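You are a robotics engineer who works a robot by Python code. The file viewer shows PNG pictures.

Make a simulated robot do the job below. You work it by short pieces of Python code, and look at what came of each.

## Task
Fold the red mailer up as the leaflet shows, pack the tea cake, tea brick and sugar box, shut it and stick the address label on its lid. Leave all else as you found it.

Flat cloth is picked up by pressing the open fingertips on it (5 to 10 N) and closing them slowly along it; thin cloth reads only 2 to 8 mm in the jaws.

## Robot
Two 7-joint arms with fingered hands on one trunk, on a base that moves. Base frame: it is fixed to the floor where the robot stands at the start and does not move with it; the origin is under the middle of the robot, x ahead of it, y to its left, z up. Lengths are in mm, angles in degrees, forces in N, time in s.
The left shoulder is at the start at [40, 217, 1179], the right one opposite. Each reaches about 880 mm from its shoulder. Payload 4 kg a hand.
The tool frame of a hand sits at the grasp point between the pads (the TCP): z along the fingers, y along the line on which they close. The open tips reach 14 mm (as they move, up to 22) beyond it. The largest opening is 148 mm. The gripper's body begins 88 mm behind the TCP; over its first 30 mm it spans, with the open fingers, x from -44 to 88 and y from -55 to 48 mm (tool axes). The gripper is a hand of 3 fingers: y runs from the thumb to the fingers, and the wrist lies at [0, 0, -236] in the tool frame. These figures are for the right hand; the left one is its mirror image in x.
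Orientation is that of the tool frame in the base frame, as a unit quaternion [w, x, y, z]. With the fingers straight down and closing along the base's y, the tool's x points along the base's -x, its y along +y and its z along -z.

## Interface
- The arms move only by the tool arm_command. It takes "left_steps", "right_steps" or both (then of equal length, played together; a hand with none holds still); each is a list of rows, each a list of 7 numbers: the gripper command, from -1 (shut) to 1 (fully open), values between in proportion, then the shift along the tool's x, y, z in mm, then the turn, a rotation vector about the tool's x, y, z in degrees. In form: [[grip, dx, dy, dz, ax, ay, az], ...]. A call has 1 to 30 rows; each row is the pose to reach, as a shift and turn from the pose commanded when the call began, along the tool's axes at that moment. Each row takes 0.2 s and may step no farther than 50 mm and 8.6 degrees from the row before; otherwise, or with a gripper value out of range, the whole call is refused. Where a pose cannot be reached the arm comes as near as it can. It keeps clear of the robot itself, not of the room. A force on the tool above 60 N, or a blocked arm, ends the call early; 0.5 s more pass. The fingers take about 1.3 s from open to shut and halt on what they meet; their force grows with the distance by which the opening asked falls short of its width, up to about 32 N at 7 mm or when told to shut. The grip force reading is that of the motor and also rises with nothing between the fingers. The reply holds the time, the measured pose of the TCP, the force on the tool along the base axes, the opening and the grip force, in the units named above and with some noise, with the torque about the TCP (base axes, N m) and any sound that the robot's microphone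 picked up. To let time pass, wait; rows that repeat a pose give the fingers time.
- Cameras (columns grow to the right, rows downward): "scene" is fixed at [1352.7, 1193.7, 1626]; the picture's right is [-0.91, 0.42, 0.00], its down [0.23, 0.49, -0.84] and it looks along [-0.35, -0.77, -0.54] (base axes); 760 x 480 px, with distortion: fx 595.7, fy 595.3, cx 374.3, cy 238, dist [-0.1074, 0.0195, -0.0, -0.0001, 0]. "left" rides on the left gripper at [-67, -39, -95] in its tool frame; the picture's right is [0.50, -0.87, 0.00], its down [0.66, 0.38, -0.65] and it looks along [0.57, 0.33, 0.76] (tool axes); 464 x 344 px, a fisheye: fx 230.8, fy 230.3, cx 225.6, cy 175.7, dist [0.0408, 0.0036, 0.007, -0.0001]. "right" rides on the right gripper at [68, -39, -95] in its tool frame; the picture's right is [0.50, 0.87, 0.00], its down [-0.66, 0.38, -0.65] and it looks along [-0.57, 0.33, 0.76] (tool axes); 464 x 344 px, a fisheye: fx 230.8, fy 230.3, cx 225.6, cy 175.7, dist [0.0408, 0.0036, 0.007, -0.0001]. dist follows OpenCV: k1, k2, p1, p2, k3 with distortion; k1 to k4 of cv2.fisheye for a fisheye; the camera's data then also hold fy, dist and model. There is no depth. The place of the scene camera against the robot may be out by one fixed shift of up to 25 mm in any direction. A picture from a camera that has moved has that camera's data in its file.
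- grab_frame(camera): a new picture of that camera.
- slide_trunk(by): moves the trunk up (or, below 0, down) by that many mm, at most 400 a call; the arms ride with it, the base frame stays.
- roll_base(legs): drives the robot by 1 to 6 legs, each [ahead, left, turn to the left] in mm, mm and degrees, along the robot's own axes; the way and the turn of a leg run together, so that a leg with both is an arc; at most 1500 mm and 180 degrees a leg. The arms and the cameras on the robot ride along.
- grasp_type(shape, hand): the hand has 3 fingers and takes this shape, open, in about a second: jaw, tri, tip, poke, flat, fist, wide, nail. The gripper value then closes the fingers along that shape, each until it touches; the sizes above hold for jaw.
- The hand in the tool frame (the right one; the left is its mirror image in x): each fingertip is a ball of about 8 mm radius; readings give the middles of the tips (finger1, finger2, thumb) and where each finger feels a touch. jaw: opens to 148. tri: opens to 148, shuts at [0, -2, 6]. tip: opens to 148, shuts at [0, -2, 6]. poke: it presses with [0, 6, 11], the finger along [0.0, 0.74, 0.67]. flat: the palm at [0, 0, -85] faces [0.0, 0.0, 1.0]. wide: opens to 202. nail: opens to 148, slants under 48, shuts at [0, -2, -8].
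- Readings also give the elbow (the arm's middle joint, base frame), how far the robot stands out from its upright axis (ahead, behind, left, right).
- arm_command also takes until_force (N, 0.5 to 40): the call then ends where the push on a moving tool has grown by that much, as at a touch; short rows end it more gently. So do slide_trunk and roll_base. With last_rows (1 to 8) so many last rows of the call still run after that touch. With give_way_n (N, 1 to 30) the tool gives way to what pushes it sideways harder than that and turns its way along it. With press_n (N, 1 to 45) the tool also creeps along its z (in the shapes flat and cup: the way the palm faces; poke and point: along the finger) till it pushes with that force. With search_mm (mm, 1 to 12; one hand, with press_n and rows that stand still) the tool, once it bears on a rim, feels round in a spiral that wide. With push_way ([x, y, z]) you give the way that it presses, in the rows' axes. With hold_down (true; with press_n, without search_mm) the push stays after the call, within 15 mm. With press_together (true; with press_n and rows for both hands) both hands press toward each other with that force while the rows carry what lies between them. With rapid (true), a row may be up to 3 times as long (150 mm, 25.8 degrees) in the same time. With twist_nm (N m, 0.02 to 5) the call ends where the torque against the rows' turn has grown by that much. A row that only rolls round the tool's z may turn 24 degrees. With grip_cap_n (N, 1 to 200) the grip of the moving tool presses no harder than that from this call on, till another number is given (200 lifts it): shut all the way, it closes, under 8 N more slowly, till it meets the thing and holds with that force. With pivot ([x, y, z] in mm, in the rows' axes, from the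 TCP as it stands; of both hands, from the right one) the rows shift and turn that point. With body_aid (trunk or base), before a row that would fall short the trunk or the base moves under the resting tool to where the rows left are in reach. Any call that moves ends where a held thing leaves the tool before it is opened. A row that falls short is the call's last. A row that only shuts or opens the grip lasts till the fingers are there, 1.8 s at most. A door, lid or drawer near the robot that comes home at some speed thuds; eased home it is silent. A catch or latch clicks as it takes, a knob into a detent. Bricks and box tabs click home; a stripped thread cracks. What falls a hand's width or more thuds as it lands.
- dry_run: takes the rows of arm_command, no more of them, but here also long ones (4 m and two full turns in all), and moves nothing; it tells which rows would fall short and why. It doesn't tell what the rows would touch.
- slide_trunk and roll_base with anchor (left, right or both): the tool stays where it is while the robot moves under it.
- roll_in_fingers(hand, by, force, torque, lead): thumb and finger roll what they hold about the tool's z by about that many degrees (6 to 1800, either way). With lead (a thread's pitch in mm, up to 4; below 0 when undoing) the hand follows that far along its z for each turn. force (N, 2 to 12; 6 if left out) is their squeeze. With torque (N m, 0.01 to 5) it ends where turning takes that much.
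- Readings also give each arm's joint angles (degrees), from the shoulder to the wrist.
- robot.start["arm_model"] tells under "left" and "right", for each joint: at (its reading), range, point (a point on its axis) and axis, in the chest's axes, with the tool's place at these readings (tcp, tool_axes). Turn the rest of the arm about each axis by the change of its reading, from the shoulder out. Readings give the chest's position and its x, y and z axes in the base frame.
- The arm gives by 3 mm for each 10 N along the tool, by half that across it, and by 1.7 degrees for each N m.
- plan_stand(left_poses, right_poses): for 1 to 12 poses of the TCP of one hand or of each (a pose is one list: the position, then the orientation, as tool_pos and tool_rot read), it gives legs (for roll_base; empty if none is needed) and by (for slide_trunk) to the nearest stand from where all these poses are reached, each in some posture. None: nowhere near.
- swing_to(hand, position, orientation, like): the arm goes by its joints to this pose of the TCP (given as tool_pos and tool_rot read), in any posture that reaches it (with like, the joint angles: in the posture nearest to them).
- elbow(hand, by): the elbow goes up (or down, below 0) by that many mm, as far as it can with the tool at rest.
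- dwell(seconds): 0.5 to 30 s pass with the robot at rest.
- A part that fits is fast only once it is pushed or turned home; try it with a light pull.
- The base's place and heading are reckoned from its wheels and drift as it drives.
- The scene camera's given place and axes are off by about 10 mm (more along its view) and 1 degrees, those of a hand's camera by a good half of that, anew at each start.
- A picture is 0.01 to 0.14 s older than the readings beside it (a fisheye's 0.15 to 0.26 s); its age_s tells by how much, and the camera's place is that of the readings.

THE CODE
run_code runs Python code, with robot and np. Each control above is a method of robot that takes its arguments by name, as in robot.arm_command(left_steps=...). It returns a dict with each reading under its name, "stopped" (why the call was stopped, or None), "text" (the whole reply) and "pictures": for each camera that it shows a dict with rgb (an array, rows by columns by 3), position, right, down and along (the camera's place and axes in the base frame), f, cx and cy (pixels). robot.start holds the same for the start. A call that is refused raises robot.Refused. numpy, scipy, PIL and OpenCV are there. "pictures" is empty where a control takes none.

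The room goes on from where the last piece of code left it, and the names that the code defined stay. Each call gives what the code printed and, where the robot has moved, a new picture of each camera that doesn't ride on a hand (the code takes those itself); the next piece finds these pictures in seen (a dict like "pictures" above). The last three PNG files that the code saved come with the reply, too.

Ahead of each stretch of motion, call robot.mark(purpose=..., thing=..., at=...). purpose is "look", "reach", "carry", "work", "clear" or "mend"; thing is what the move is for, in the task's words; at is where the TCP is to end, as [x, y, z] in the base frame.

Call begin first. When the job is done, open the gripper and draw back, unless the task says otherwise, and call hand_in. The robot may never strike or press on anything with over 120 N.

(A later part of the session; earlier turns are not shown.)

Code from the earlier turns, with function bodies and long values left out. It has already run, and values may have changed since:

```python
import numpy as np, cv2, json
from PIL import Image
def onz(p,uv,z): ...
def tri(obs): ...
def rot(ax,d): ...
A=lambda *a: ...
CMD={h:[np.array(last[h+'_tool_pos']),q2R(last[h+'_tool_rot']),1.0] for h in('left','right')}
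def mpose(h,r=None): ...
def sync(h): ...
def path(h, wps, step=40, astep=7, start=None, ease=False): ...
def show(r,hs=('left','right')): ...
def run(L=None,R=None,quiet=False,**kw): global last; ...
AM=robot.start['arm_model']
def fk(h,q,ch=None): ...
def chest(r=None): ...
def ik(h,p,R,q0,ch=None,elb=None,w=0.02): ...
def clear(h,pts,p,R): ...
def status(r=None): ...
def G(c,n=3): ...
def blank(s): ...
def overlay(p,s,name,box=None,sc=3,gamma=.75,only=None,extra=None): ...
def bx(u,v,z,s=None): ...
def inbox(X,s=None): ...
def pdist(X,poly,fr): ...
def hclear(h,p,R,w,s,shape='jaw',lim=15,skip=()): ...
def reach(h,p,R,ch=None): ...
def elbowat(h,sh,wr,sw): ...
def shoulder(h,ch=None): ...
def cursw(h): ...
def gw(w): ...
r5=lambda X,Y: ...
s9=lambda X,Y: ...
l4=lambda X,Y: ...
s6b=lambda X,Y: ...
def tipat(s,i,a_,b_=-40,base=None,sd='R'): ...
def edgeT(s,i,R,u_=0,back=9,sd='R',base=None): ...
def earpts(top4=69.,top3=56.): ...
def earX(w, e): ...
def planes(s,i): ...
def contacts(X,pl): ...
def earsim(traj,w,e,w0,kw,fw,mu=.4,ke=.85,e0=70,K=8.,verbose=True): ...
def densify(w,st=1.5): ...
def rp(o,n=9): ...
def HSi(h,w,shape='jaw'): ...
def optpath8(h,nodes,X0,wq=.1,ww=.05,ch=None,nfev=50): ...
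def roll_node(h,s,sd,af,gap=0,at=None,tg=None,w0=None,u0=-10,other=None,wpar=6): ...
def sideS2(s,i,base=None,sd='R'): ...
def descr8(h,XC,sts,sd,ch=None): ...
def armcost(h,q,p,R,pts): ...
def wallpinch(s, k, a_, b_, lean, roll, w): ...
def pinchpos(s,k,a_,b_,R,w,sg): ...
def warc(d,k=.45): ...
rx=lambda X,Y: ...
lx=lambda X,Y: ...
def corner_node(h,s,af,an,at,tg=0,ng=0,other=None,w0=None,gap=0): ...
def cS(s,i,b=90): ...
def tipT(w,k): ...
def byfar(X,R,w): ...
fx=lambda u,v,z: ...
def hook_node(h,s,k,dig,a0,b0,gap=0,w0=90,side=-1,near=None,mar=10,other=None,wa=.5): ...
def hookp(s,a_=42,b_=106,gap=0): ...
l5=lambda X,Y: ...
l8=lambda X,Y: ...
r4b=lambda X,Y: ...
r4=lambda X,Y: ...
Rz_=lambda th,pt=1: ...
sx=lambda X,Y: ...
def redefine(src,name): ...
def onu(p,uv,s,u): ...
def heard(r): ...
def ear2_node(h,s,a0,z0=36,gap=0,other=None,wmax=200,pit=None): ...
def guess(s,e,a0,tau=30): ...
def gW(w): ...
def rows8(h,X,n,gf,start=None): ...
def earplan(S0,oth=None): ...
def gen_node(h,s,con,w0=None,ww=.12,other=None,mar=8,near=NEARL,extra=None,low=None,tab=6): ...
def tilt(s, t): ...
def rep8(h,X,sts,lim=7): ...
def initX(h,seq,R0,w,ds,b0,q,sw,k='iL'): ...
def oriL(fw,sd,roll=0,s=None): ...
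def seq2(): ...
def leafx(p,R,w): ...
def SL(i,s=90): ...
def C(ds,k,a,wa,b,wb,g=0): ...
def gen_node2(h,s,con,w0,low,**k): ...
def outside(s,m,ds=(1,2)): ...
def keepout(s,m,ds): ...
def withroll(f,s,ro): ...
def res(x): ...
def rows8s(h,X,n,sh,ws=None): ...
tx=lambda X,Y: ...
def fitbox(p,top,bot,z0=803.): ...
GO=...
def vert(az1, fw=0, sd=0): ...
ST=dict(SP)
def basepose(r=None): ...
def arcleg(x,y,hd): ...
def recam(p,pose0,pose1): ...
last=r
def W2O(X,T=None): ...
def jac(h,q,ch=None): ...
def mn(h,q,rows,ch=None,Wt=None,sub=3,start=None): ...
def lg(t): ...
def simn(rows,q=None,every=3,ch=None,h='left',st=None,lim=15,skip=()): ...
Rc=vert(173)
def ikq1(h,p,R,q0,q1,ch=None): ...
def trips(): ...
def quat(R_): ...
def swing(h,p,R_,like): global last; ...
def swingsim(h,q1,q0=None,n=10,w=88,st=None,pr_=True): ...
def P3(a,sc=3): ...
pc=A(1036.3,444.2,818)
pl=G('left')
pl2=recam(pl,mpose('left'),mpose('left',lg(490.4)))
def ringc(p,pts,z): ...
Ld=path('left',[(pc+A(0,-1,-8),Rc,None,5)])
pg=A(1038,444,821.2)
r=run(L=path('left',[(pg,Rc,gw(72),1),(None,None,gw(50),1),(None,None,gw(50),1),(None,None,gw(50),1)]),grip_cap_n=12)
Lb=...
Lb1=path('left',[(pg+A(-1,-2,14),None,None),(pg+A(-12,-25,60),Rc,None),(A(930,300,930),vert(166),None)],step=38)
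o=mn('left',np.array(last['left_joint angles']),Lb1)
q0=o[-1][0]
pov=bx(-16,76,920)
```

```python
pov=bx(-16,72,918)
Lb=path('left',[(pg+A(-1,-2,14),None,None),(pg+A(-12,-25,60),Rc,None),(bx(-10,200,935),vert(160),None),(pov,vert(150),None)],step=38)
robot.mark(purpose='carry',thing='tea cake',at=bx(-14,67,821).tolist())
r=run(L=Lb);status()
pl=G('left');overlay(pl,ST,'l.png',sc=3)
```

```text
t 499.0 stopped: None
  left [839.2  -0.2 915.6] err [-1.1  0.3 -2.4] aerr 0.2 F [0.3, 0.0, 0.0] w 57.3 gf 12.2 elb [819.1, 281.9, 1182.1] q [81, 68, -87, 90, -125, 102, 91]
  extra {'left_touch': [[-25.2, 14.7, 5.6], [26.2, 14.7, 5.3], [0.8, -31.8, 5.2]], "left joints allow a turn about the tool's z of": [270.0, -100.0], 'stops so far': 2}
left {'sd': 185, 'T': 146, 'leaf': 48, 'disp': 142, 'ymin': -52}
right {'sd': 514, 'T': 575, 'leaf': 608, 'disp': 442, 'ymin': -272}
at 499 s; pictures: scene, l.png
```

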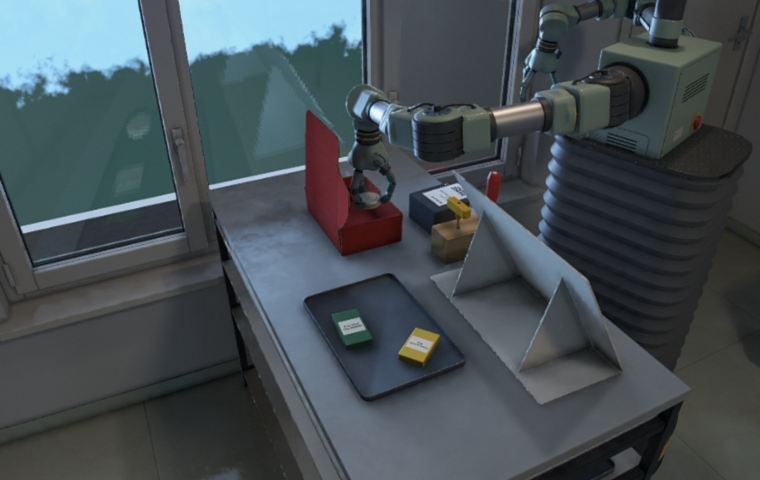

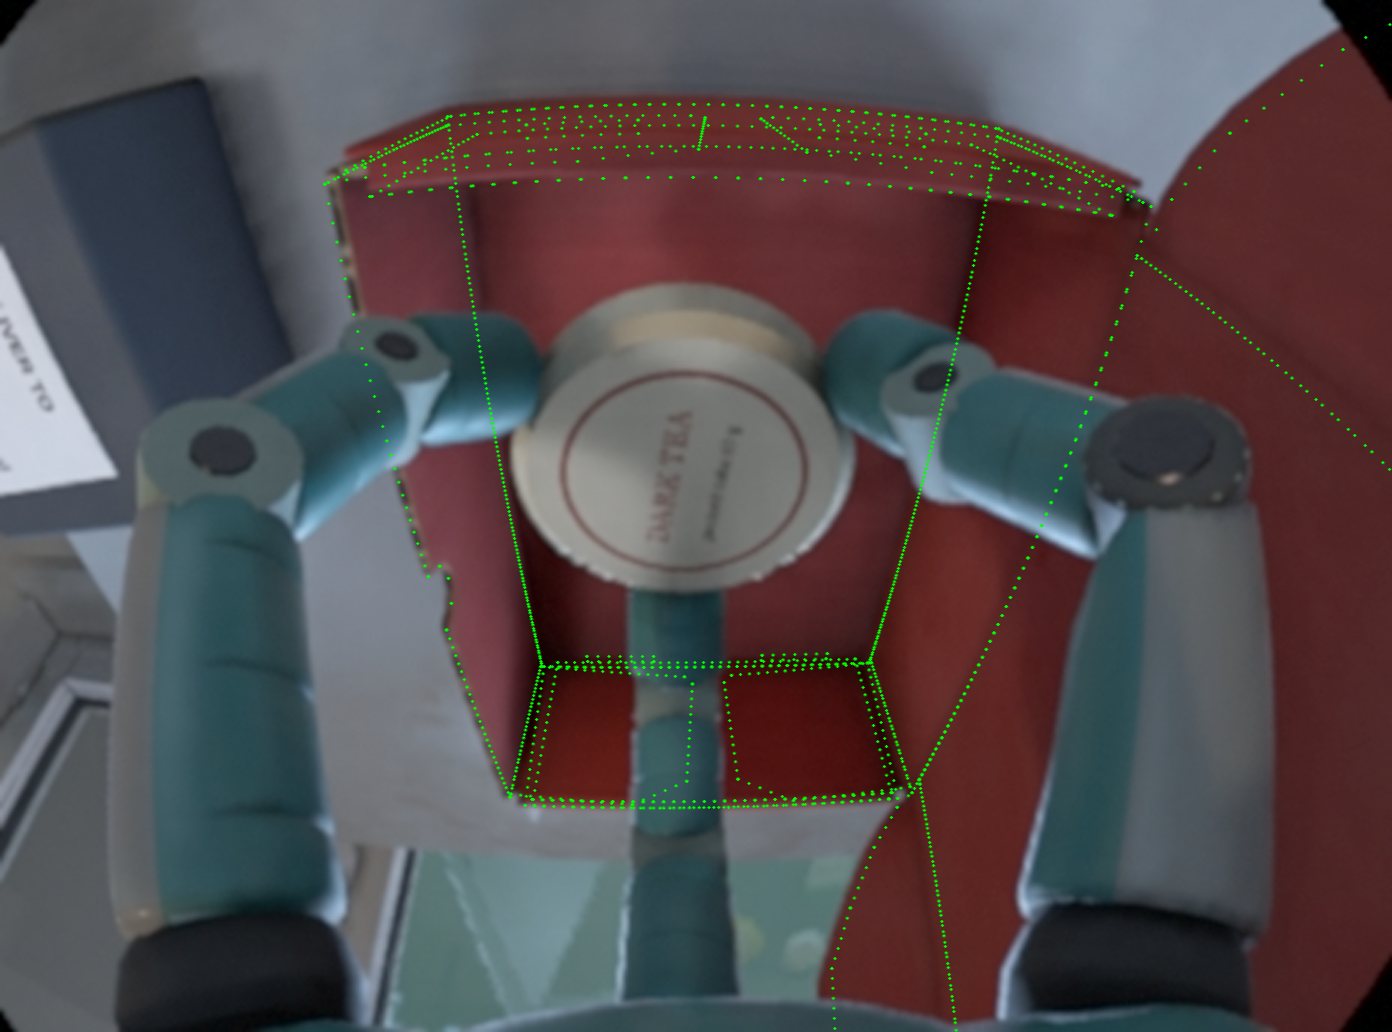

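```python
ST.update(x=ST['x']+1,y=ST['y']+1)
r=robot.elbow(hand='left',by=32);last=r;print(r['left_elbow'],r['left_joint angles']);sync('left')
pp=bx(-13,65,821)
Ld=path('left',[(pp+A(0,0,50),vert(150),None,2),(pp+A(0,0,14),None,None,2),(pp+A(0,0,4),None,None,1),(pp,None,None,1)])
q=simn([(p,R_,gw(58)) for p,R_,g in Ld],every=2)
print(hclear('left',pp,vert(150),72,ST))
r=run(L=Ld)
if not r['stopped'] and abs(r['left_wrist_force'][2])<8:
    robot.mark(purpose='clear',thing='tea cake',at=(pp+A(0,0,90)).tolist())
    r=run(L=path('left',[(None,None,gw(72),1),(None,None,None,1)]))
    pl=G('left');overlay(pl,ST,'l.png',sc=2)
```

```text
[817.1, 276.2, 1212.8] [94.8, 67.8, -106.5, 90.5, -116.2, 92.7, 95.0]
0 [842.  -4. 893.] 511 [91, 66, -106, 87, -115, 89, 95] [ 817.  265. 1201.] {'sd': 188, 'leaf': 64} {}
2 [844.  -7. 853.] 523 [86, 64, -106, 83, -113, 83, 96] [ 815.  254. 1184.] {'sd': 179, 'leaf': 49} {}
4 [844.  -7. 825.] 530 [82, 63, -106, 81, -113, 79, 97] [ 812.  248. 1171.] {'sd': 172, 'leaf': 39} {'floor': (9, 'tip0'), 'f': (11, 'f1.0'), 'rL': (13, 'f2.0'), 'iL': (10, 'f2.0')}
5 [844.  -7. 821.] 531 [81, 62, -106, 81, -112, 78, 97] [ 812.  247. 1169.] {'sd': 170, 'leaf': 37} {'floor': (5, 'tip0'), 'f': (11, 'f1.0'), 'rL': (13, 'f2.0'), 'iL': (10, 'f2.0')}
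{'floor': (5, 'tip0'), 'f': (9, 'f1.0'), 'efL': (14, 'f1.0'), 'ebL': (14, 'f2.0'), 'rL': (12, 'f2.0'), 'iL': (8, 'f2.0')}
t 502.1 stopped: None
  left [842.3  -6.5 824. ] err [-2.  0.  3.] aerr 0.5 F [-0.9, 0.1, -0.3] w 57.8 gf 11.7 elb [815.1, 255.7, 1169.4] q [82, 64, -105, 83, -113, 79, 98]
  extra {'left_touch': [[-25.4, 14.9, 5.2], [26.6, 15.0, 5.3], [1.7, -30.6, 5.1]], "left joints allow a turn about the tool's z of": [270.0, -80.0], 'stops so far': 2}
t 503.4 stopped: None
  left [842.3  -6.5 824. ] err [-2.  0.  3.] aerr 0.5 F [0.8, 0.0, 0.7] w 71.4 gf 0.0 elb [815.1, 255.7, 1169.4] q [82, 64, -105, 83, -113, 79, 98]
  extra {'left_mean force': [-0.03, 0.01, -0.31], 'right_mean force': [-0.14, 0.01, 0.03], "left joints allow a turn about the tool's z of": [270.0, -80.0], 'stops so far': 2}
at 503 s; pictures: scene, l.png
```

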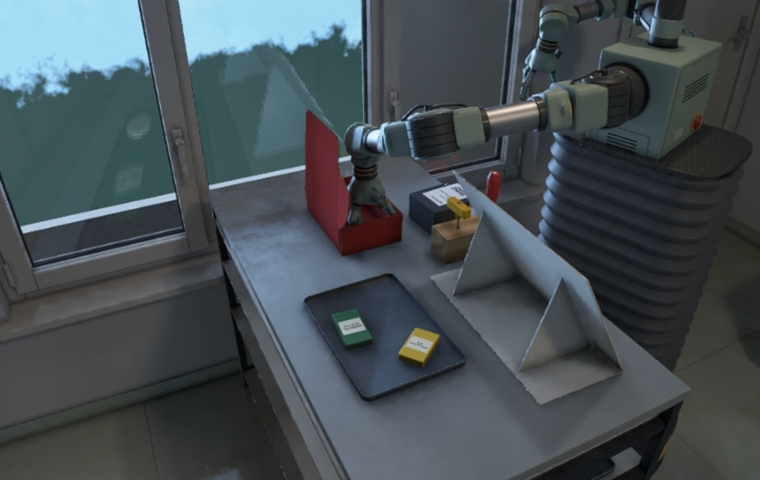

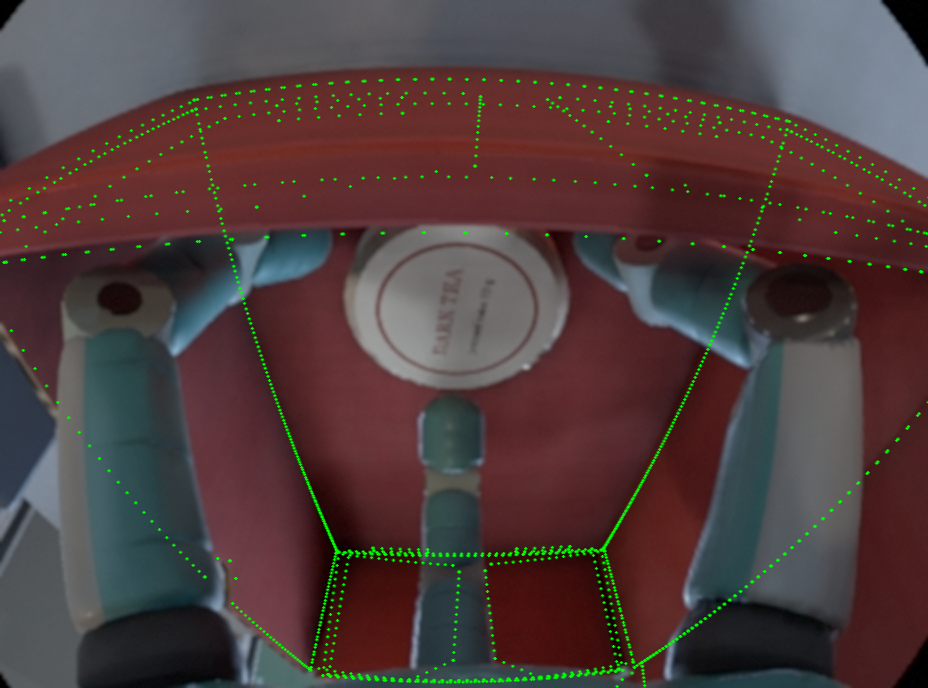

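```python
def chk(rows,h='left',w=None,st=None,q=None,ch=None,skip=('floor',)):
    o=mn(h,np.array(last[h+'_joint angles']) if q is None else q,rows,ch,sub=2);wc={}
    for i,((qq,pts),(p,R_,g)) in enumerate(zip(o,rows)):
        c=clear(h,pts,p,R_);d={k:c[k] for k in(('sd','leaf','T','disp') if h=='left' else ('disp',))}
        if h=='right': d['win']=c['ymin']+562
        d.update({k:v[0] for k,v in hclear(h,p,R_,(g+1)*74 if w is None else w,st or ST,lim=25,skip=skip).items()})
        rg=np.array(AM[h]['range']);d['jl']=int(np.minimum(qq-rg[:,0],rg[:,1]-qq).min());d['reach']=630-reach(h,p,R_,ch)
        for k,v in d.items():
            if v<wc.get(k,(1e9,))[0]: wc[k]=(v,i)
    print(len(rows),'rows',{k:v for k,v in wc.items() if v[0]<45},'end q',o[-1][0].round().astype(int).tolist(),o[-1][1][3].round())
    return wc,o[-1][0]
def u2(az): return A(np.cos(np.radians(az)),np.sin(np.radians(az)),0)
Rb=vert(264.6);pb=A(*GO['brick']['c'],820.5)+A(1,-1.5,0)+17.4*u2(264.6);print(pb)
Lc=path('left',[(pp+A(0,0,40),None,None),(pp+A(-2,2,88),None,None),(bx(-20,130,925),vert(175),None),(bx(20,240,915),vert(215),gw(79)),(pb+A(-8,-10,50),Rb,gw(79))],step=42,astep=8.2)
wc,q=chk(Lc);chk(path('left',[(pb,None,None)],start=Lc[-1]),q=q)
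if min(v[0] for k,v in wc.items())>=5:
    robot.mark(purpose='reach',thing='tea brick',at=pb.tolist())
    r=run(L=Lc);status()
    pl=G('left');Image.fromarray(pl['rgb']).resize((1392,1032),Image.BICUBIC).save('l.png')
```

```text
[1023.2  293.6  820.5]
19 rows {'f': (19, 0), 'efL': (21, 0), 'ebL': (20, 0), 'sL': (23, 0), 'rL': (16, 0), 'iL': (15, 0), 'jl': (8, 18), 'wL': (10, 10)} end q [91, 94, -112, 68, -106, 84, 164] [ 803.  442. 1195.]
2 rows {'jl': (8, 0), 'reach': (43, 1)} end q [85, 89, -121, 60, -90, 70, 162] [ 810.  417. 1188.]
t 507.9 stopped: None
  left [1012.   283.5  874.4] err [-3.2 -0.1  3.9] aerr 0.4 F [-0.1, 0.3, -0.5] w 78.5 gf 0.0 elb [799.7, 449.1, 1196.4] q [88, 95, -107, 70, -107, 85, 164]
  extra {"left joints allow a turn about the tool's z of": [330.0, -10.0], 'stops so far': 2}
left {'sd': 227, 'T': 234, 'leaf': 54, 'disp': 289, 'ymin': 227}
right {'sd': 514, 'T': 575, 'leaf': 609, 'disp': 441, 'ymin': -272}
at 508 s; pictures: scene, l.png
```

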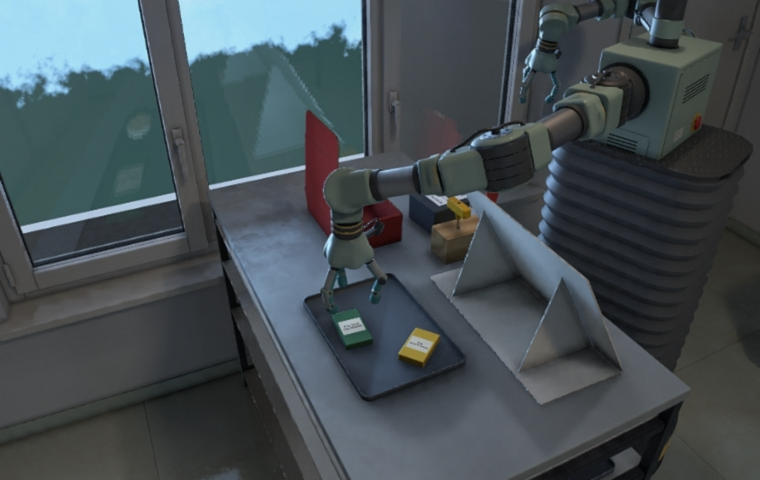

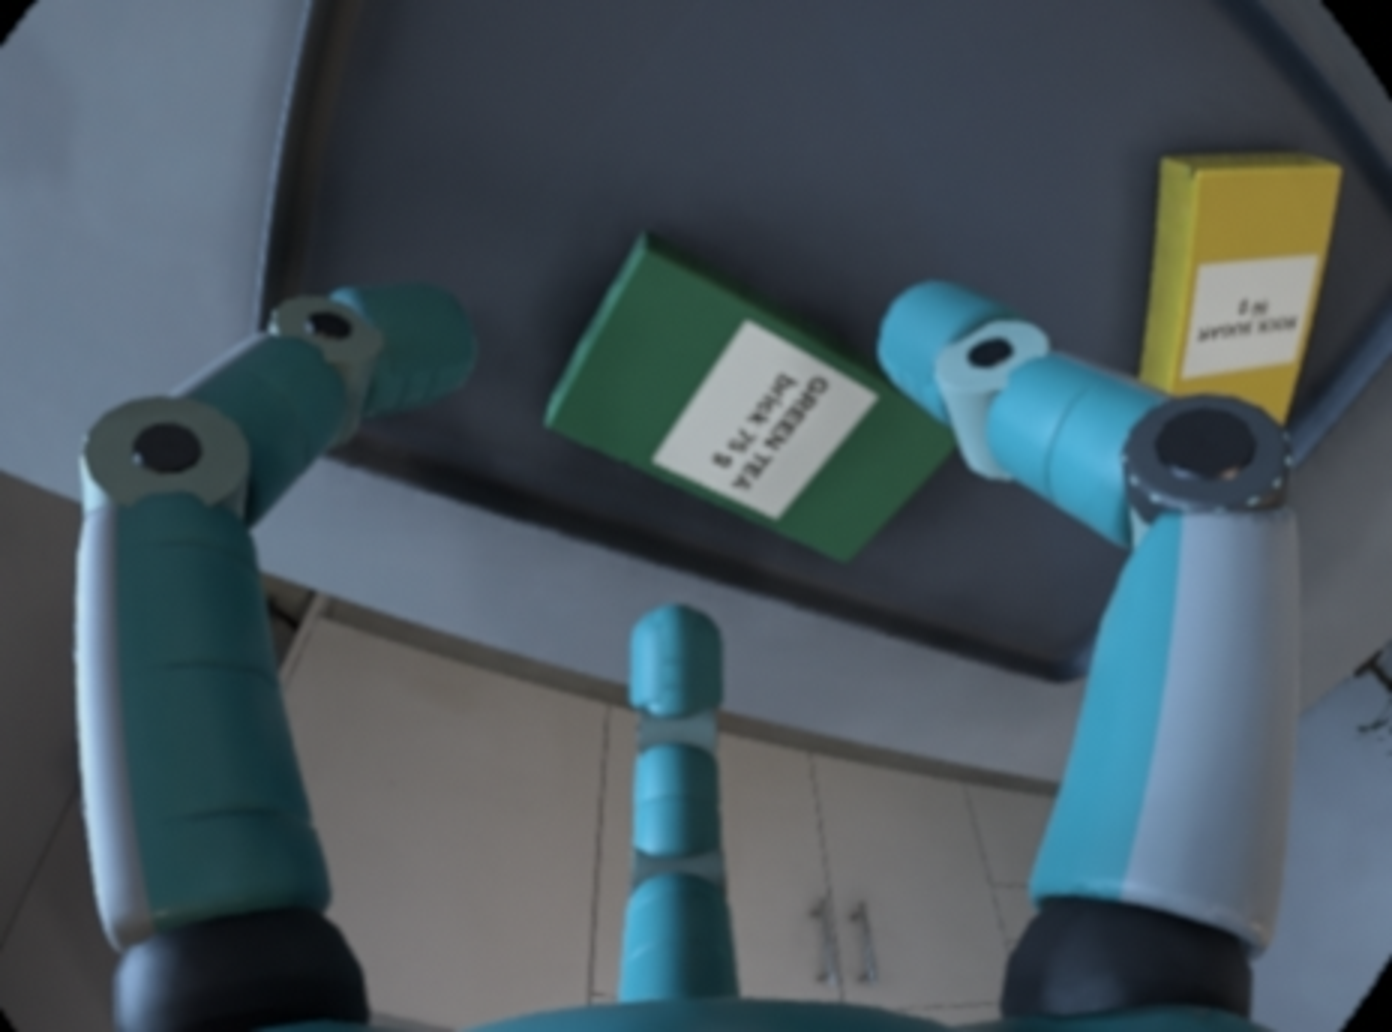

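```python
for z in(816,818,820):
    B_=np.array([onz(pl,P3(a),z).ravel() for a in((650,251),(549,427),(846,562))]);L_=np.array([onz(pl,P3(a),z).ravel() for a in((747,320),(879,399),(778,519),(653,461))])
    print(z,B_[:,:2].round(1).tolist(),((B_[0]+B_[2])/2).round(1),L_.mean(0).round(1),np.linalg.norm(B_[0]-B_[1]).round(1),np.linalg.norm(B_[2]-B_[1]).round(1),np.degrees(np.arctan2(*(B_[2]-B_[1])[[1,0]])).round(1))
    S2=np.array([onz(pl,P3(a),z).ravel() for a in((1198,265),(1318,255),(1297,362),(1181,377))]);print('  sugar',S2.mean(0).round(1))
print(tri([(pl,P3((549,427))),(pl2,P3((582,630)))]),tri([(pl,P3((846,562))),(pl2,P3((706,451)))]),tri([(pl,P3((650,251))),(pl2,P3((459,582)))]))
print([onz(pl,P3(a),z).round(0).tolist() for a,z in(((700,545),804),((695,570),815))])
```

```text
816 [[995.0, 268.7], [1049.7, 263.1], [1058.6, 362.4]] [1026.8  315.5  816. ] [1026.9  315.4  816. ] 54.9 99.6 84.9
  sugar [927.5 425.2 816. ]
818 [[994.4, 268.5], [1048.4, 263.0], [1057.2, 360.9]] [1025.8  314.7  818. ] [1025.9  314.6  818. ] 54.2 98.4 84.9
  sugar [927.8 423.  818. ]
820 [[993.8, 268.3], [1047.1, 262.9], [1055.7, 359.5]] [1024.8  313.9  820. ] [1024.9  313.8  820. ] 53.5 97.1 84.9
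  sugar [928.  420.8 820. ]
(array([1047. ,  262.8,  820.5]), [array([-0.2,  0.3]), array([-0.2, -0.2])]) (array([1056.5,  359.8,  819.7]), [array([-0.4,  0.5]), array([-0.4, -0.4])]) (array([994.6, 268.3, 819.3]), [array([-0.5,  0.6]), array([-0.3, -0.3])])
[[[1080.0, 323.0, 804.0]], [[1082.0, 321.0, 815.0]]]
at 508 s; pictures: none, as the robot has not moved
```

```python
Rb=vert(264.9);pb=A(1025.3,314,819.5)+17.4*u2(264.9)+A(1,0,0)
r=run(L=path('left',[(pb+A(-1,-2,24),Rb,None,1),(pb+A(0,0,8),None,None,1),(pb,None,None,1)]))
e=pb-A(1,0,-1)-mpose('left')[0];print(e)
pg=CMD['left'][0]+(e*A(.7,.7,1) if np.abs(e).max()>1.5 else 0)
r=run(L=path('left',[(pg,None,gw(76),1),(None,None,gw(50),1),(None,None,gw(50),1),(None,None,gw(50),1)]),grip_cap_n=14)
pl=G('left');Image.fromarray(pl['rgb']).resize((928,688),Image.BICUBIC).save('l.png');print(r['left_fingertips'])
```

```text
t 509.2 stopped: None
  left [1023.9  296.8  822. ] err [-0.9  0.1  2.5] aerr 0.4 F [0.1, -0.2, -0.1] w 78.5 gf 0.0 elb [809.5, 424.4, 1193.3] q [81, 90, -115, 61, -91, 71, 162]
  extra {"left joints allow a turn about the tool's z of": [330.0, -10.0], 'stops so far': 2}
[-0.1 -0.1 -1.5]
t 510.5 stopped: None
  left [1024.2  296.7  821.5] err [-0.6  0.   2. ] aerr 0.4 F [0.2, -0.4, -0.4] w 62.4 gf 13.9 elb [809.5, 424.4, 1193.3] q [81, 90, -115, 61, -91, 71, 162]
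  extra {'left_mean force': [-0.06, -0.15, -0.07], 'left_touch': [[-27.2, 15.0, 5.2], [29.0, 14.7, 5.3], [2.7, -34.0, 5.2]], 'right_mean force': [0.01, 0.15, 0.15], "left joints allow a turn about the tool's z of": [330.0, -10.0], 'stops so far': 2}
[[-31.2, 17.8, 5.8], [31.0, 18.5, 5.3], [-0.3, -39.3, 4.9]]
at 511 s; pictures: scene, l.png
```

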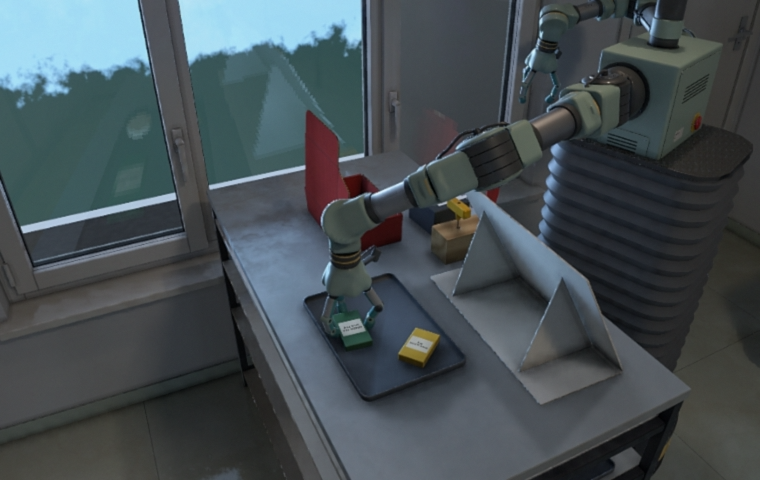

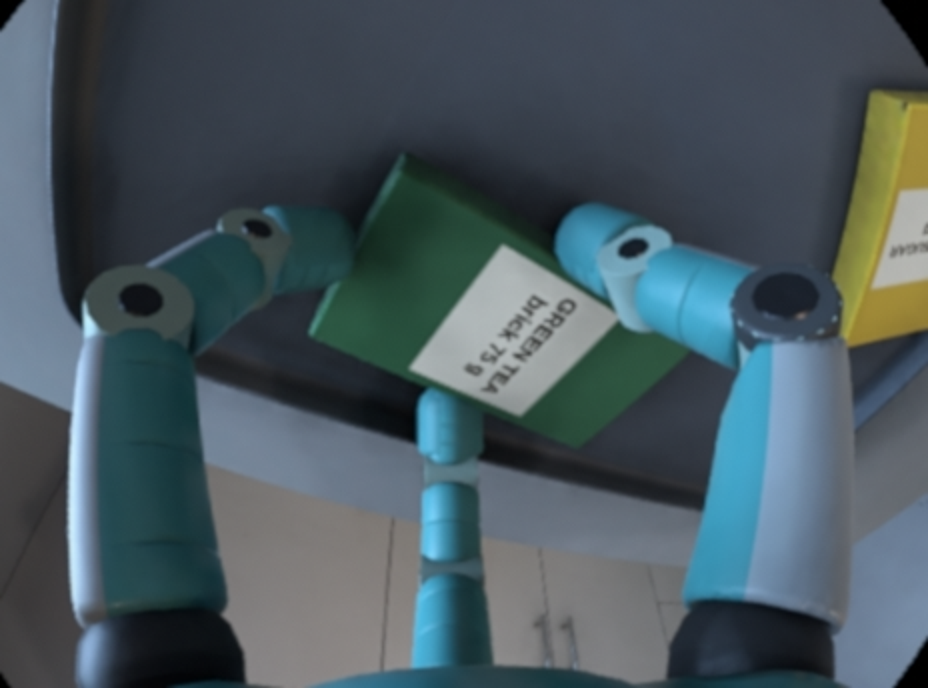

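```python
for u,v in((-4,-46),(0,-46),(2,-50),(2,-44)):
    print(u,v,hclear('left',bx(u,v,821),vert(180),74,ST,skip=('floor',)),reach('left',bx(u,v,821),vert(180)))
th=bx(2,-46,821)+vert(180)@tipT(74,2)
for sd,dv in((10,-10),(16,-20),(22,-24),(26,-26)):
    R_=vert(180,0,sd);p=th+A(0,dv,0)-R_@tipT(74,2)
    print(sd,dv,inbox(p).round(),[inbox(p+R_@tipT(74,k)).round().tolist() for k in range(3)],hclear('left',p,R_,74,ST,skip=('floor',)),reach('left',p,R_))
pov=bx(-8,-44,915)
Lb=path('left',[(pg+A(-1,-1,14),None,None),(pg+A(-25,-8,55),vert(262),None),(bx(10,255,920),vert(228),None),(bx(-22,130,932),vert(196),None),(pov,vert(180),None)],step=38)
wc,q=chk(Lb,w=62);chk(path('left',[(bx(2,-46,821),None,None)],start=Lb[-1]),w=62,q=q)
def objclear(rows,R0_,p0,c,yaw,L,W,z0,z1):
    X=np.array([A(*c,0)+rot('z',yaw)@A(a,b,0)+A(0,0,z) for a in np.linspace(-L/2,L/2,7) for b in(-W/2,0,W/2) for z in(z0,z1)]);Xt=(X-p0)@R0_;Pn,F=blank(ST);w={}
    for i,(p,R_,g) in enumerate(rows):
        Y=Xt@R_.T+p
        for k in Pn:
            if k in('floor',) or k.startswith('slot'): continue
            d=int(pdist(Y,Pn[k],F[k]).min())
            if d<w.get(k,(30,))[0]: w[k]=(d,i)
    return w
print(objclear(Lb+path('left',[(bx(2,-46,821),None,None,5)],start=Lb[-1]),mpose('left')[1],mpose('left')[0],(1025.3,314),84.9,98,54,803.4,819))
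```

```text
-4 -46 {'f': (9, 'f1.0'), 'ebR': (11, 'f0.0'), 'sR': (14, 'f0.0'), 'rR': (11, 'f0.0'), 'iR': (6, 'f0.0')} 613
0 -46 {'f': (13, 'f1.0'), 'ebR': (11, 'f0.0'), 'sR': (14, 'f0.0'), 'rR': (11, 'f0.0'), 'iR': (6, 'f0.0')} 616
2 -50 {'f': (15, 'f1.0'), 'ebR': (7, 'f0.0'), 'sR': (10, 'f0.0'), 'rR': (7, 'f0.0'), 'iR': (2, 'f0.0')} 620
2 -44 {'f': (15, 'f1.0'), 'ebR': (13, 'f0.0'), 'rR': (12, 'f0.0'), 'iR': (8, 'f0.0')} 616
10 -10 [  2. -54. 828.] [[25.0, -94.0, 828.0], [-43.0, -56.0, 822.0], [24.0, -17.0, 815.0]] {'ebR': (12, 'f0.0'), 'rR': (8, 'f0.0'), 'iR': (7, 'f0.0')} 593
16 -20 [  2. -63. 832.] [[25.0, -102.0, 836.0], [-43.0, -65.0, 826.0], [24.0, -27.0, 815.0]] {'ebR': (11, 'f0.1'), 'sR': (14, 'f0.1'), 'rR': (7, 'f0.1'), 'iR': (6, 'f0.1')} 583
22 -24 [  2. -65. 835.] [[25.0, -103.0, 844.0], [-43.0, -67.0, 829.0], [24.0, -31.0, 815.0]] {'ebR': (10, 'tip0'), 'sR': (13, 'tip0'), 'rR': (9, 'f0.1'), 'iR': (5, 'tip0')} 570
26 -26 [  2. -65. 837.] [[25.0, -103.0, 849.0], [-43.0, -68.0, 832.0], [24.0, -33.0, 815.0]] {'ebR': (11, 'tip0'), 'sR': (13, 'tip0'), 'rR': (11, 'f0.1'), 'iR': (5, 'tip0')} 562
18 rows {'leaf': (30, 7), 'jl': (7, 2), 'reach': (37, 17), 'wL': (21, 9)} end q [88, 47, -98, 58, -116, 98, 112] [ 778.  151. 1191.]
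3 rows {'leaf': (28, 2), 'jl': (43, 2), 'reach': (13, 2), 'f': (17, 2), 'ebR': (13, 2), 't': (20, 2), 'sR': (16, 2), 'rR': (13, 2), 'iR': (8, 2)} end q [77, 42, -95, 45, -113, 87, 109] [ 758.  131. 1135.]
{'wL': (28, 11), 'lid': (23, 19), 'b': (12, 22)}
at 511 s; pictures: none, as the robot has not moved
```

```python
pp=bx(-3,-45,819)
Lb=path('left',[(pg+A(-1,-1,14),None,None),(pg+A(-25,-8,55),vert(262),None),(bx(10,255,920),vert(228),None),(bx(-22,130,932),vert(196),None),(bx(-10,-20,922),vert(181),None),(pp+A(-1,3,72),vert(180),None),(pp+A(0,0,40),None,None),(pp+A(0,0,14),None,None),(pp+A(0,0,4),None,None),(pp,None,None)],step=38)
wc,q=chk(Lb,w=62)
robot.mark(purpose='carry',thing='tea brick',at=pp.tolist())
r=run(L=Lb);status();print(inbox(mpose('left')[0]))
pl=G('left');overlay(pl,ST,'l.png',sc=3)
```

```text
23 rows {'leaf': (26, 22), 'jl': (7, 2), 'reach': (17, 21), 'wL': (21, 9), 'f': (12, 21), 'ebR': (15, 20), 't': (23, 19), 'rR': (10, 20), 'iR': (9, 20), 'sR': (17, 21)} end q [76, 42, -95, 47, -113, 87, 110] [ 760.  134. 1135.]
t 516.0 stopped: None
  left [ 852.5 -114.8  821.5] err [-1.5  1.8  2.5] aerr 0.3 F [-1.1, 0.6, -0.3] w 62.3 gf 14.4 elb [765.9, 144.7, 1135.3] q [75, 44, -91, 51, -117, 88, 112]
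  extra {'left_touch': [[-25.9, 15.0, 5.0], [29.6, 13.1, 5.5], [3.1, -34.2, 4.9]], "left joints allow a turn about the tool's z of": [280.0, -60.0], 'stops so far': 2}
left {'sd': 119, 'T': 139, 'leaf': 19, 'disp': 92, 'ymin': -166}
right {'sd': 516, 'T': 576, 'leaf': 610, 'disp': 442, 'ymin': -273}
[ -4.5 -43.2 821.5]
at 516 s; pictures: scene, l.png
```

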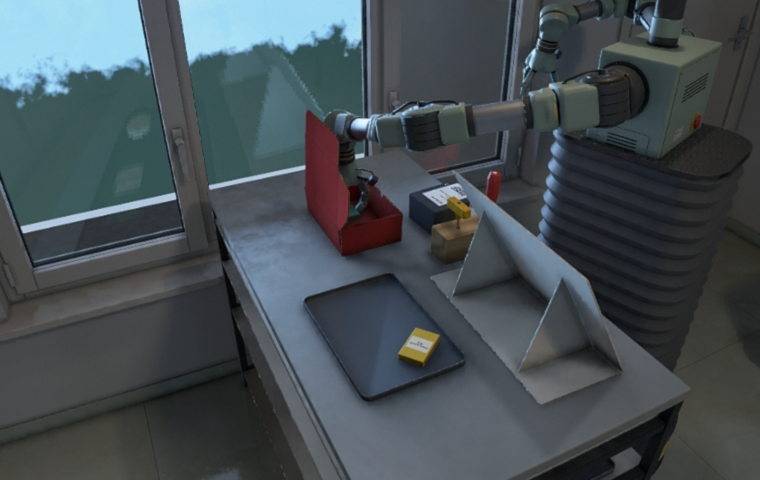

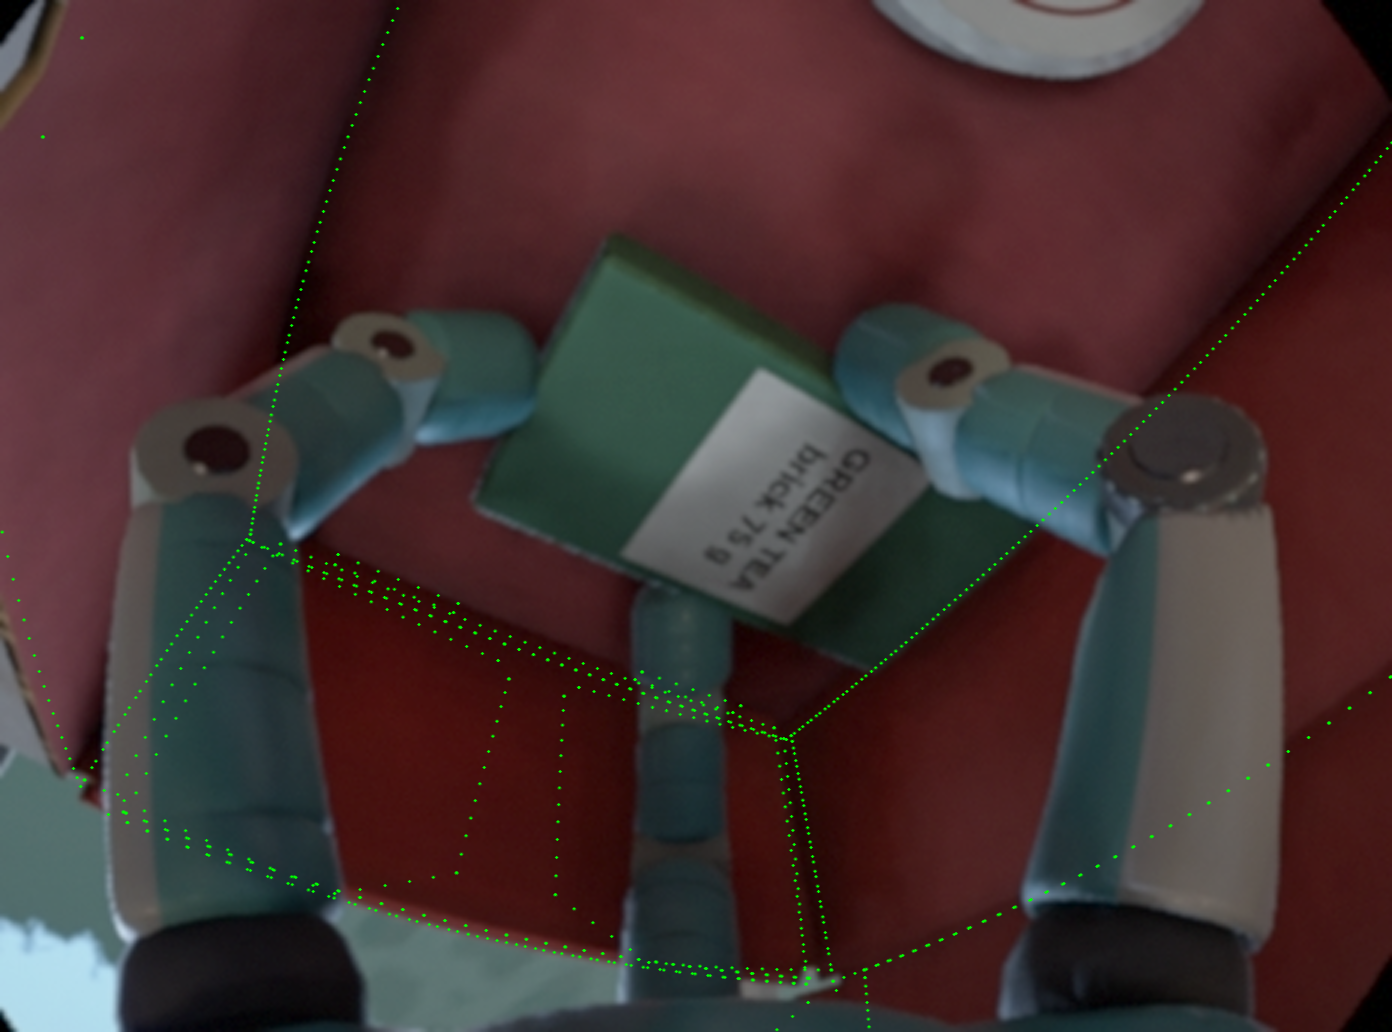

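```python
p0=CMD['left'][0];th=p0+vert(180)@tipT(74,2)
def slid(sd,dv,dz=0):
    R_=vert(180,0,sd);return th+A(0,dv,dz)-R_@tipT(74,2),R_
Ls=path('left',[(None,None,gw(74),1),(None,None,None,1)]+[(*slid(sd,dv,.5),None) for sd,dv in((5,-4),(10,-10),(15,-17),(19,-23),(22,-28))])
pe,Re=slid(22,-28)
Rs=vert(218);psu=A(928,421.5,819.5)+(43-((25.7+8)/np.sin(np.pi/3)-8))*u2(218);print(psu)
Lo=path('left',[(pe+A(0,8,10),vert(180,0,19),None),(bx(-6,-25,905),vert(182,0,8),None),(bx(-20,110,930),vert(192),None),(bx(10,300,915),vert(208),gw(78)),(psu+A(5,-14,52),Rs,gw(78))],start=Ls[-1],step=42)
wc,q=chk(Ls);wc,q=chk(Lo,q=q);chk(path('left',[(psu,None,None)],start=Lo[-1]),q=q)
o=mn('left',np.array(last['left_joint angles']),Ls+Lo,sub=2);print([(clear('left',pts,p,R_)['leaf'],int(pts[3][2])) for (qq,pts),(p,R_,g) in zip(o,Ls+Lo)])
```

```text
[918.5 414.1 819.5]
7 rows {'leaf': (-14, 6), 'f': (10, 0), 'ebR': (7, 6), 'sR': (10, 6), 'rR': (6, 6), 'iR': (2, 6), 'reach': (17, 0), 'efR': (25, 6)} end q [66, 55, -79, 68, -114, 65, 124] [ 792.  213. 1119.]
17 rows {'leaf': (-6, 0), 'f': (13, 0), 'ebR': (15, 0), 'sR': (17, 0), 'rR': (12, 0), 'iR': (10, 0), 'jl': (30, 16)} end q [82, 117, -106, 94, -110, 78, 123] [ 728.  566. 1218.]
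2 rows {'leaf': (29, 1), 'jl': (28, 1)} end q [87, 115, -119, 91, -108, 69, 125] [ 731.  562. 1200.]
[(23, 1131), (23, 1131), (8, 1130), (-1, 1128), (-8, 1124), (-12, 1121), (-14, 1118), (-6, 1127), (14, 1150), (34, 1171), (43, 1178), (50, 1184), (54, 1189), (58, 1193), (59, 1195), (44, 1198), (31, 1202), (36, 1207), (41, 1212), (54, 1215), (66, 1218), (65, 1219), (61, 1219), (57, 1218)]
at 516 s; pictures: none, as the robot has not moved
```

```python
def raised(h,dz):
    q=np.array(last[h+'_joint angles']);p,R_,pts=fk(h,q);sw=cursw(h);wr=p-236*R_[:,2]
    for s_ in np.arange(sw,sw+80*np.sign(dz),2*np.sign(dz)):
        e=elbowat(h,shoulder(h),wr,s_);q,err,pt=ik(h,p,R_,q,elb=e)
        if (pt[3][2]-pts[3][2]-dz)*np.sign(dz)>=0: break
    return q
for dz in(25,40):
    q0=raised('left',dz);print(dz,q0.round())
    Lz=path('left',[(psu,None,None)],start=Lo[-1])
    Lb=path('left',[(psu+A(0,-2,14),None,None),(psu+A(0,-20,60),vert(215),None),(bx(-5,250,925),vert(200),None),(bx(-20,120,930),vert(188),None),(bx(-2,8,905),vert(180),None),(bx(4,5,819),None,None)],start=Lz[-1])
    o=mn('left',q0,Ls+Lo+Lz+Lb,sub=2);print([clear('left',pts,p,R_)['leaf'] for (qq,pts),(p,R_,g) in zip(o,Ls+Lo+Lz+Lb)])
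```

```text
25 [  83.   43. -112.   51.  -99.   79.  115.]
[47, 47, 37, 30, 24, 21, 18, 27, 49, 69, 77, 81, 84, 84, 67, 44, 31, 36, 29, 20, 15, 14, 15, 15, 0, -16, -7, 7, 20, 18, 18, 20, 26, 36, 27, 27, 40, 61, 83, 84, 82, 76, 62, 47, 33]
40 [  87.   42. -122.   51.  -90.   74.  115.]
[60, 60, 52, 46, 41, 37, 35, 44, 67, 87, 94, 99, 101, 96, 67, 44, 31, 28, 5, -7, -14, -14, -11, -8, -25, -42, -33, -17, -3, -8, -10, -9, -1, 14, 27, 27, 40, 61, 86, 104, 103, 96, 83, 68, 52]
at 516 s; pictures: none, as the robot has not moved
```

```python
Ls=path('left',[(None,None,gw(74),1),(None,None,None,1)]+[(*slid(sd,dv,.5),None) for sd,dv in((5,-4),(10,-10),(15,-16),(19,-22),(22,-26))])
pe,Re=slid(22,-26)
Ls+=path('left',[(pe+A(0,7,6),None,None)],start=Ls[-1])
for dz,tz in((24,60),(24,80)):
    q0=raised('left',dz)
    o=mn('left',q0,Ls,sub=2);print([clear('left',pts,p,R_)['leaf'] for (qq,pts),(p,R_,g) in zip(o,Ls)])
    ch=(chest()[0]+A(0,0,tz),chest()[1]);st=(Ls[-1][0]+A(0,0,tz),Re,gw(74))
    Lo=path('left',[(bx(-15,30,925),vert(185,0,12),None),(bx(-20,130,930),vert(192),None),(bx(10,300,915),vert(208),gw(78)),(psu+A(5,-14,52),Rs,gw(78))],start=st,step=42)
    Lz=path('left',[(psu,None,None)],start=Lo[-1])
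    Lb=path('left',[(psu+A(0,-2,14),None,None),(psu+A(0,-20,60),vert(215),None),(bx(-5,250,925),vert(200),None),(bx(-20,120,930),vert(188),None),(bx(-2,8,905),vert(180),None),(bx(4,5,819),None,None)],start=Lz[-1])
    o=mn('left',o[-1][0],Lo+Lz+Lb,ch,sub=2);print([clear('left',pts,p,R_)['leaf'] for (qq,pts),(p,R_,g) in zip(o,Lo+Lz+Lb)],reach('left',*Lb[-1][:2],ch))
    print(hclear('left',st[0],st[1],74,ST,lim=25))
```

```text
[44, 44, 33, 26, 20, 17, 14, 19]
[87, 99, 108, 110, 103, 78, 54, 37, 30, 37, 41, 54, 66, 79, 78, 74, 60, 47, 54, 65, 78, 81, 73, 62, 51, 39, 27, 27, 40, 61, 86, 112, 104, 93, 77, 61, 45] 602
{}
[44, 44, 33, 26, 20, 17, 14, 19]
[103, 111, 116, 116, 103, 78, 54, 37, 30, 37, 41, 54, 66, 79, 88, 86, 73, 61, 66, 77, 88, 84, 73, 62, 51, 39, 27, 27, 40, 61, 86, 119, 113, 102, 85, 69, 52] 609
{}
at 516 s; pictures: none, as the robot has not moved
```

```python
r=robot.elbow(hand='left',by=27);last=r;print(r['left_elbow'],r['left_joint angles'],mpose('left')[0]-CMD['left'][0])
sync('left');p0=CMD['left'][0]+A(0,0,-1);th=p0+vert(180)@tipT(74,2)
Ls=path('left',[(None,None,gw(74),1),(None,None,None,1)]+[(*slid(sd,dv,.5),None) for sd,dv in((5,-4),(10,-10),(15,-16),(19,-22),(22,-27))])
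pe,Re=slid(22,-27)
Ls+=path('left',[(pe+A(0,7,7),None,None)],start=Ls[-1])
wc,q=chk(Ls)
if wc['leaf'][0]>=10:
    robot.mark(purpose='work',thing='tea brick, slid toward the right wall',at=pe.tolist())
    r=run(L=Ls)
    robot.mark(purpose='clear',thing='tea brick',at=(CMD['left'][0]+A(0,0,60)).tolist())
    r=robot.slide_trunk(by=60);last=r;sync('left');sync('right');show(r,('left',));status();print(chest()[0])
    pl=G('left');overlay(pl,ST,'l.png',sc=3)
```

```text
[764.9, 133.4, 1162.6] [83.1, 43.4, -110.3, 51.7, -100.3, 79.3, 114.9] [-1.5  1.9  2.6]
8 rows {'leaf': (19, 6), 'f': (9, 0), 'ebR': (10, 6), 'sR': (13, 6), 'rR': (9, 6), 'iR': (5, 6), 'jl': (36, 0), 'reach': (21, 0), 'efR': (25, 6)} end q [79, 57, -101, 72, -102, 55, 130] [ 803.  215. 1160.]
t 520.3 stopped: None
  left [ 851.2 -129.6  841.9] err [-1.3 -0.1  0.2] aerr 0.3 F [-0.6, -0.3, 0.5] w 73.5 gf 0.0 elb [804.3, 217.5, 1159.7] q [80, 58, -101, 74, -103, 55, 131]
  extra {"left joints allow a turn about the tool's z of": [300.0, -40.0], 'stops so far': 2}
t 521.8 stopped: None
  left [ 853.1 -128.4  902.4] err [0. 0. 0.] aerr 0.0 F [0.4, -0.8, -0.4] w 73.5 gf 0.0 elb [803.2, 222.9, 1221.5] q [81, 58, -102, 74, -102, 55, 131]
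  extra {'stops so far': 2}
left {'sd': 210, 'T': 165, 'leaf': 81, 'disp': 118, 'ymin': -143}
right {'sd': 531, 'T': 594, 'leaf': 636, 'disp': 472, 'ymin': -274}
[ 240.7  285.3 1262.4]
at 522 s; pictures: scene, l.png
```

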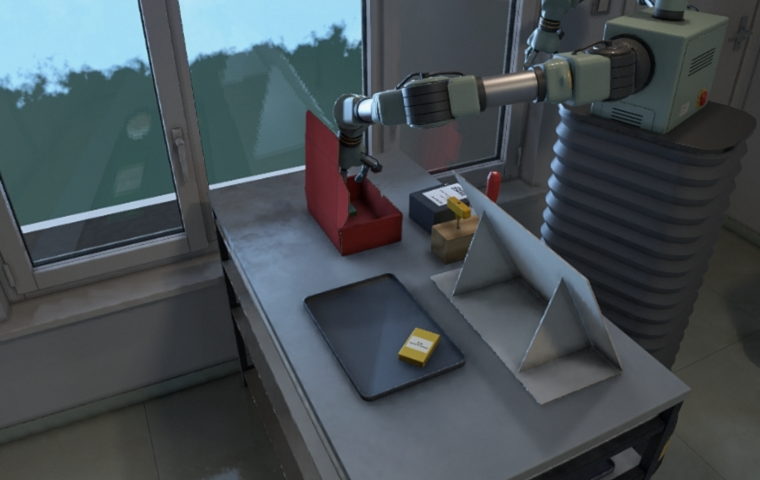

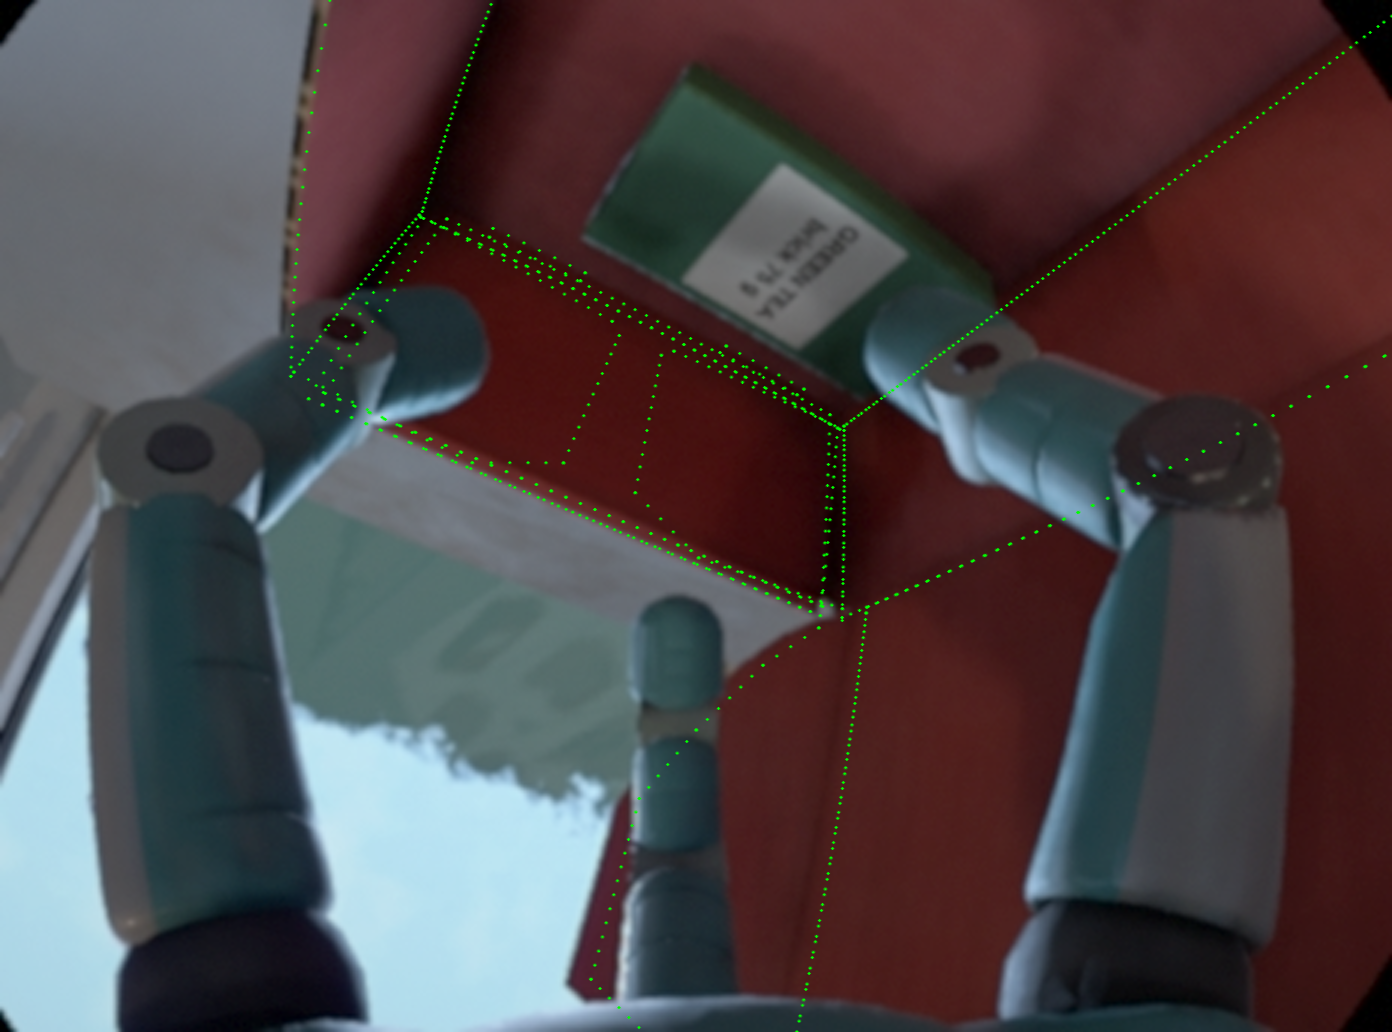

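```python
print([inbox(onz(pl,P3(a),818).ravel()).round(1).tolist() for a in((684,80),(584,238),(858,397),(990,297))])
Lo=path('left',[(bx(-15,30,925),vert(185,0,12),None),(bx(-20,130,930),vert(192),None),(bx(10,300,915),vert(208),gw(78)),(psu+A(5,-14,52),Rs,gw(78))],step=42)
wc,q=chk(Lo)
if min(v[0] for k,v in wc.items())>=10:
    robot.mark(purpose='reach',thing='sugar box',at=psu.tolist())
    r=run(L=Lo);status()
    pl=G('left');Image.fromarray(pl['rgb']).resize((1392,1032),Image.BICUBIC).save('l.png')
```

```text
[[-31.2, -34.3, 818.0], [-32.3, -89.0, 818.0], [63.8, -91.7, 818.0], [64.2, -36.6, 818.0]]
16 rows {'leaf': (30, 8), 'jl': (25, 15)} end q [93, 114, -121, 91, -111, 72, 125] [ 737.  558. 1242.]
t 525.6 stopped: None
  left [922.4 397.7 870.3] err [-1.1 -2.4 -1.2] aerr 0.1 F [-0.5, -0.1, -0.5] w 76.7 gf 0.2 elb [733.5, 560.4, 1240.6] q [94, 115, -123, 91, -113, 72, 126]
  extra {"left joints allow a turn about the tool's z of": [300.0, -80.0], 'stops so far': 2}
left {'sd': 283, 'T': 257, 'leaf': 69, 'disp': 354, 'ymin': 269}
right {'sd': 531, 'T': 594, 'leaf': 640, 'disp': 472, 'ymin': -273}
at 526 s; pictures: scene, l.png
```

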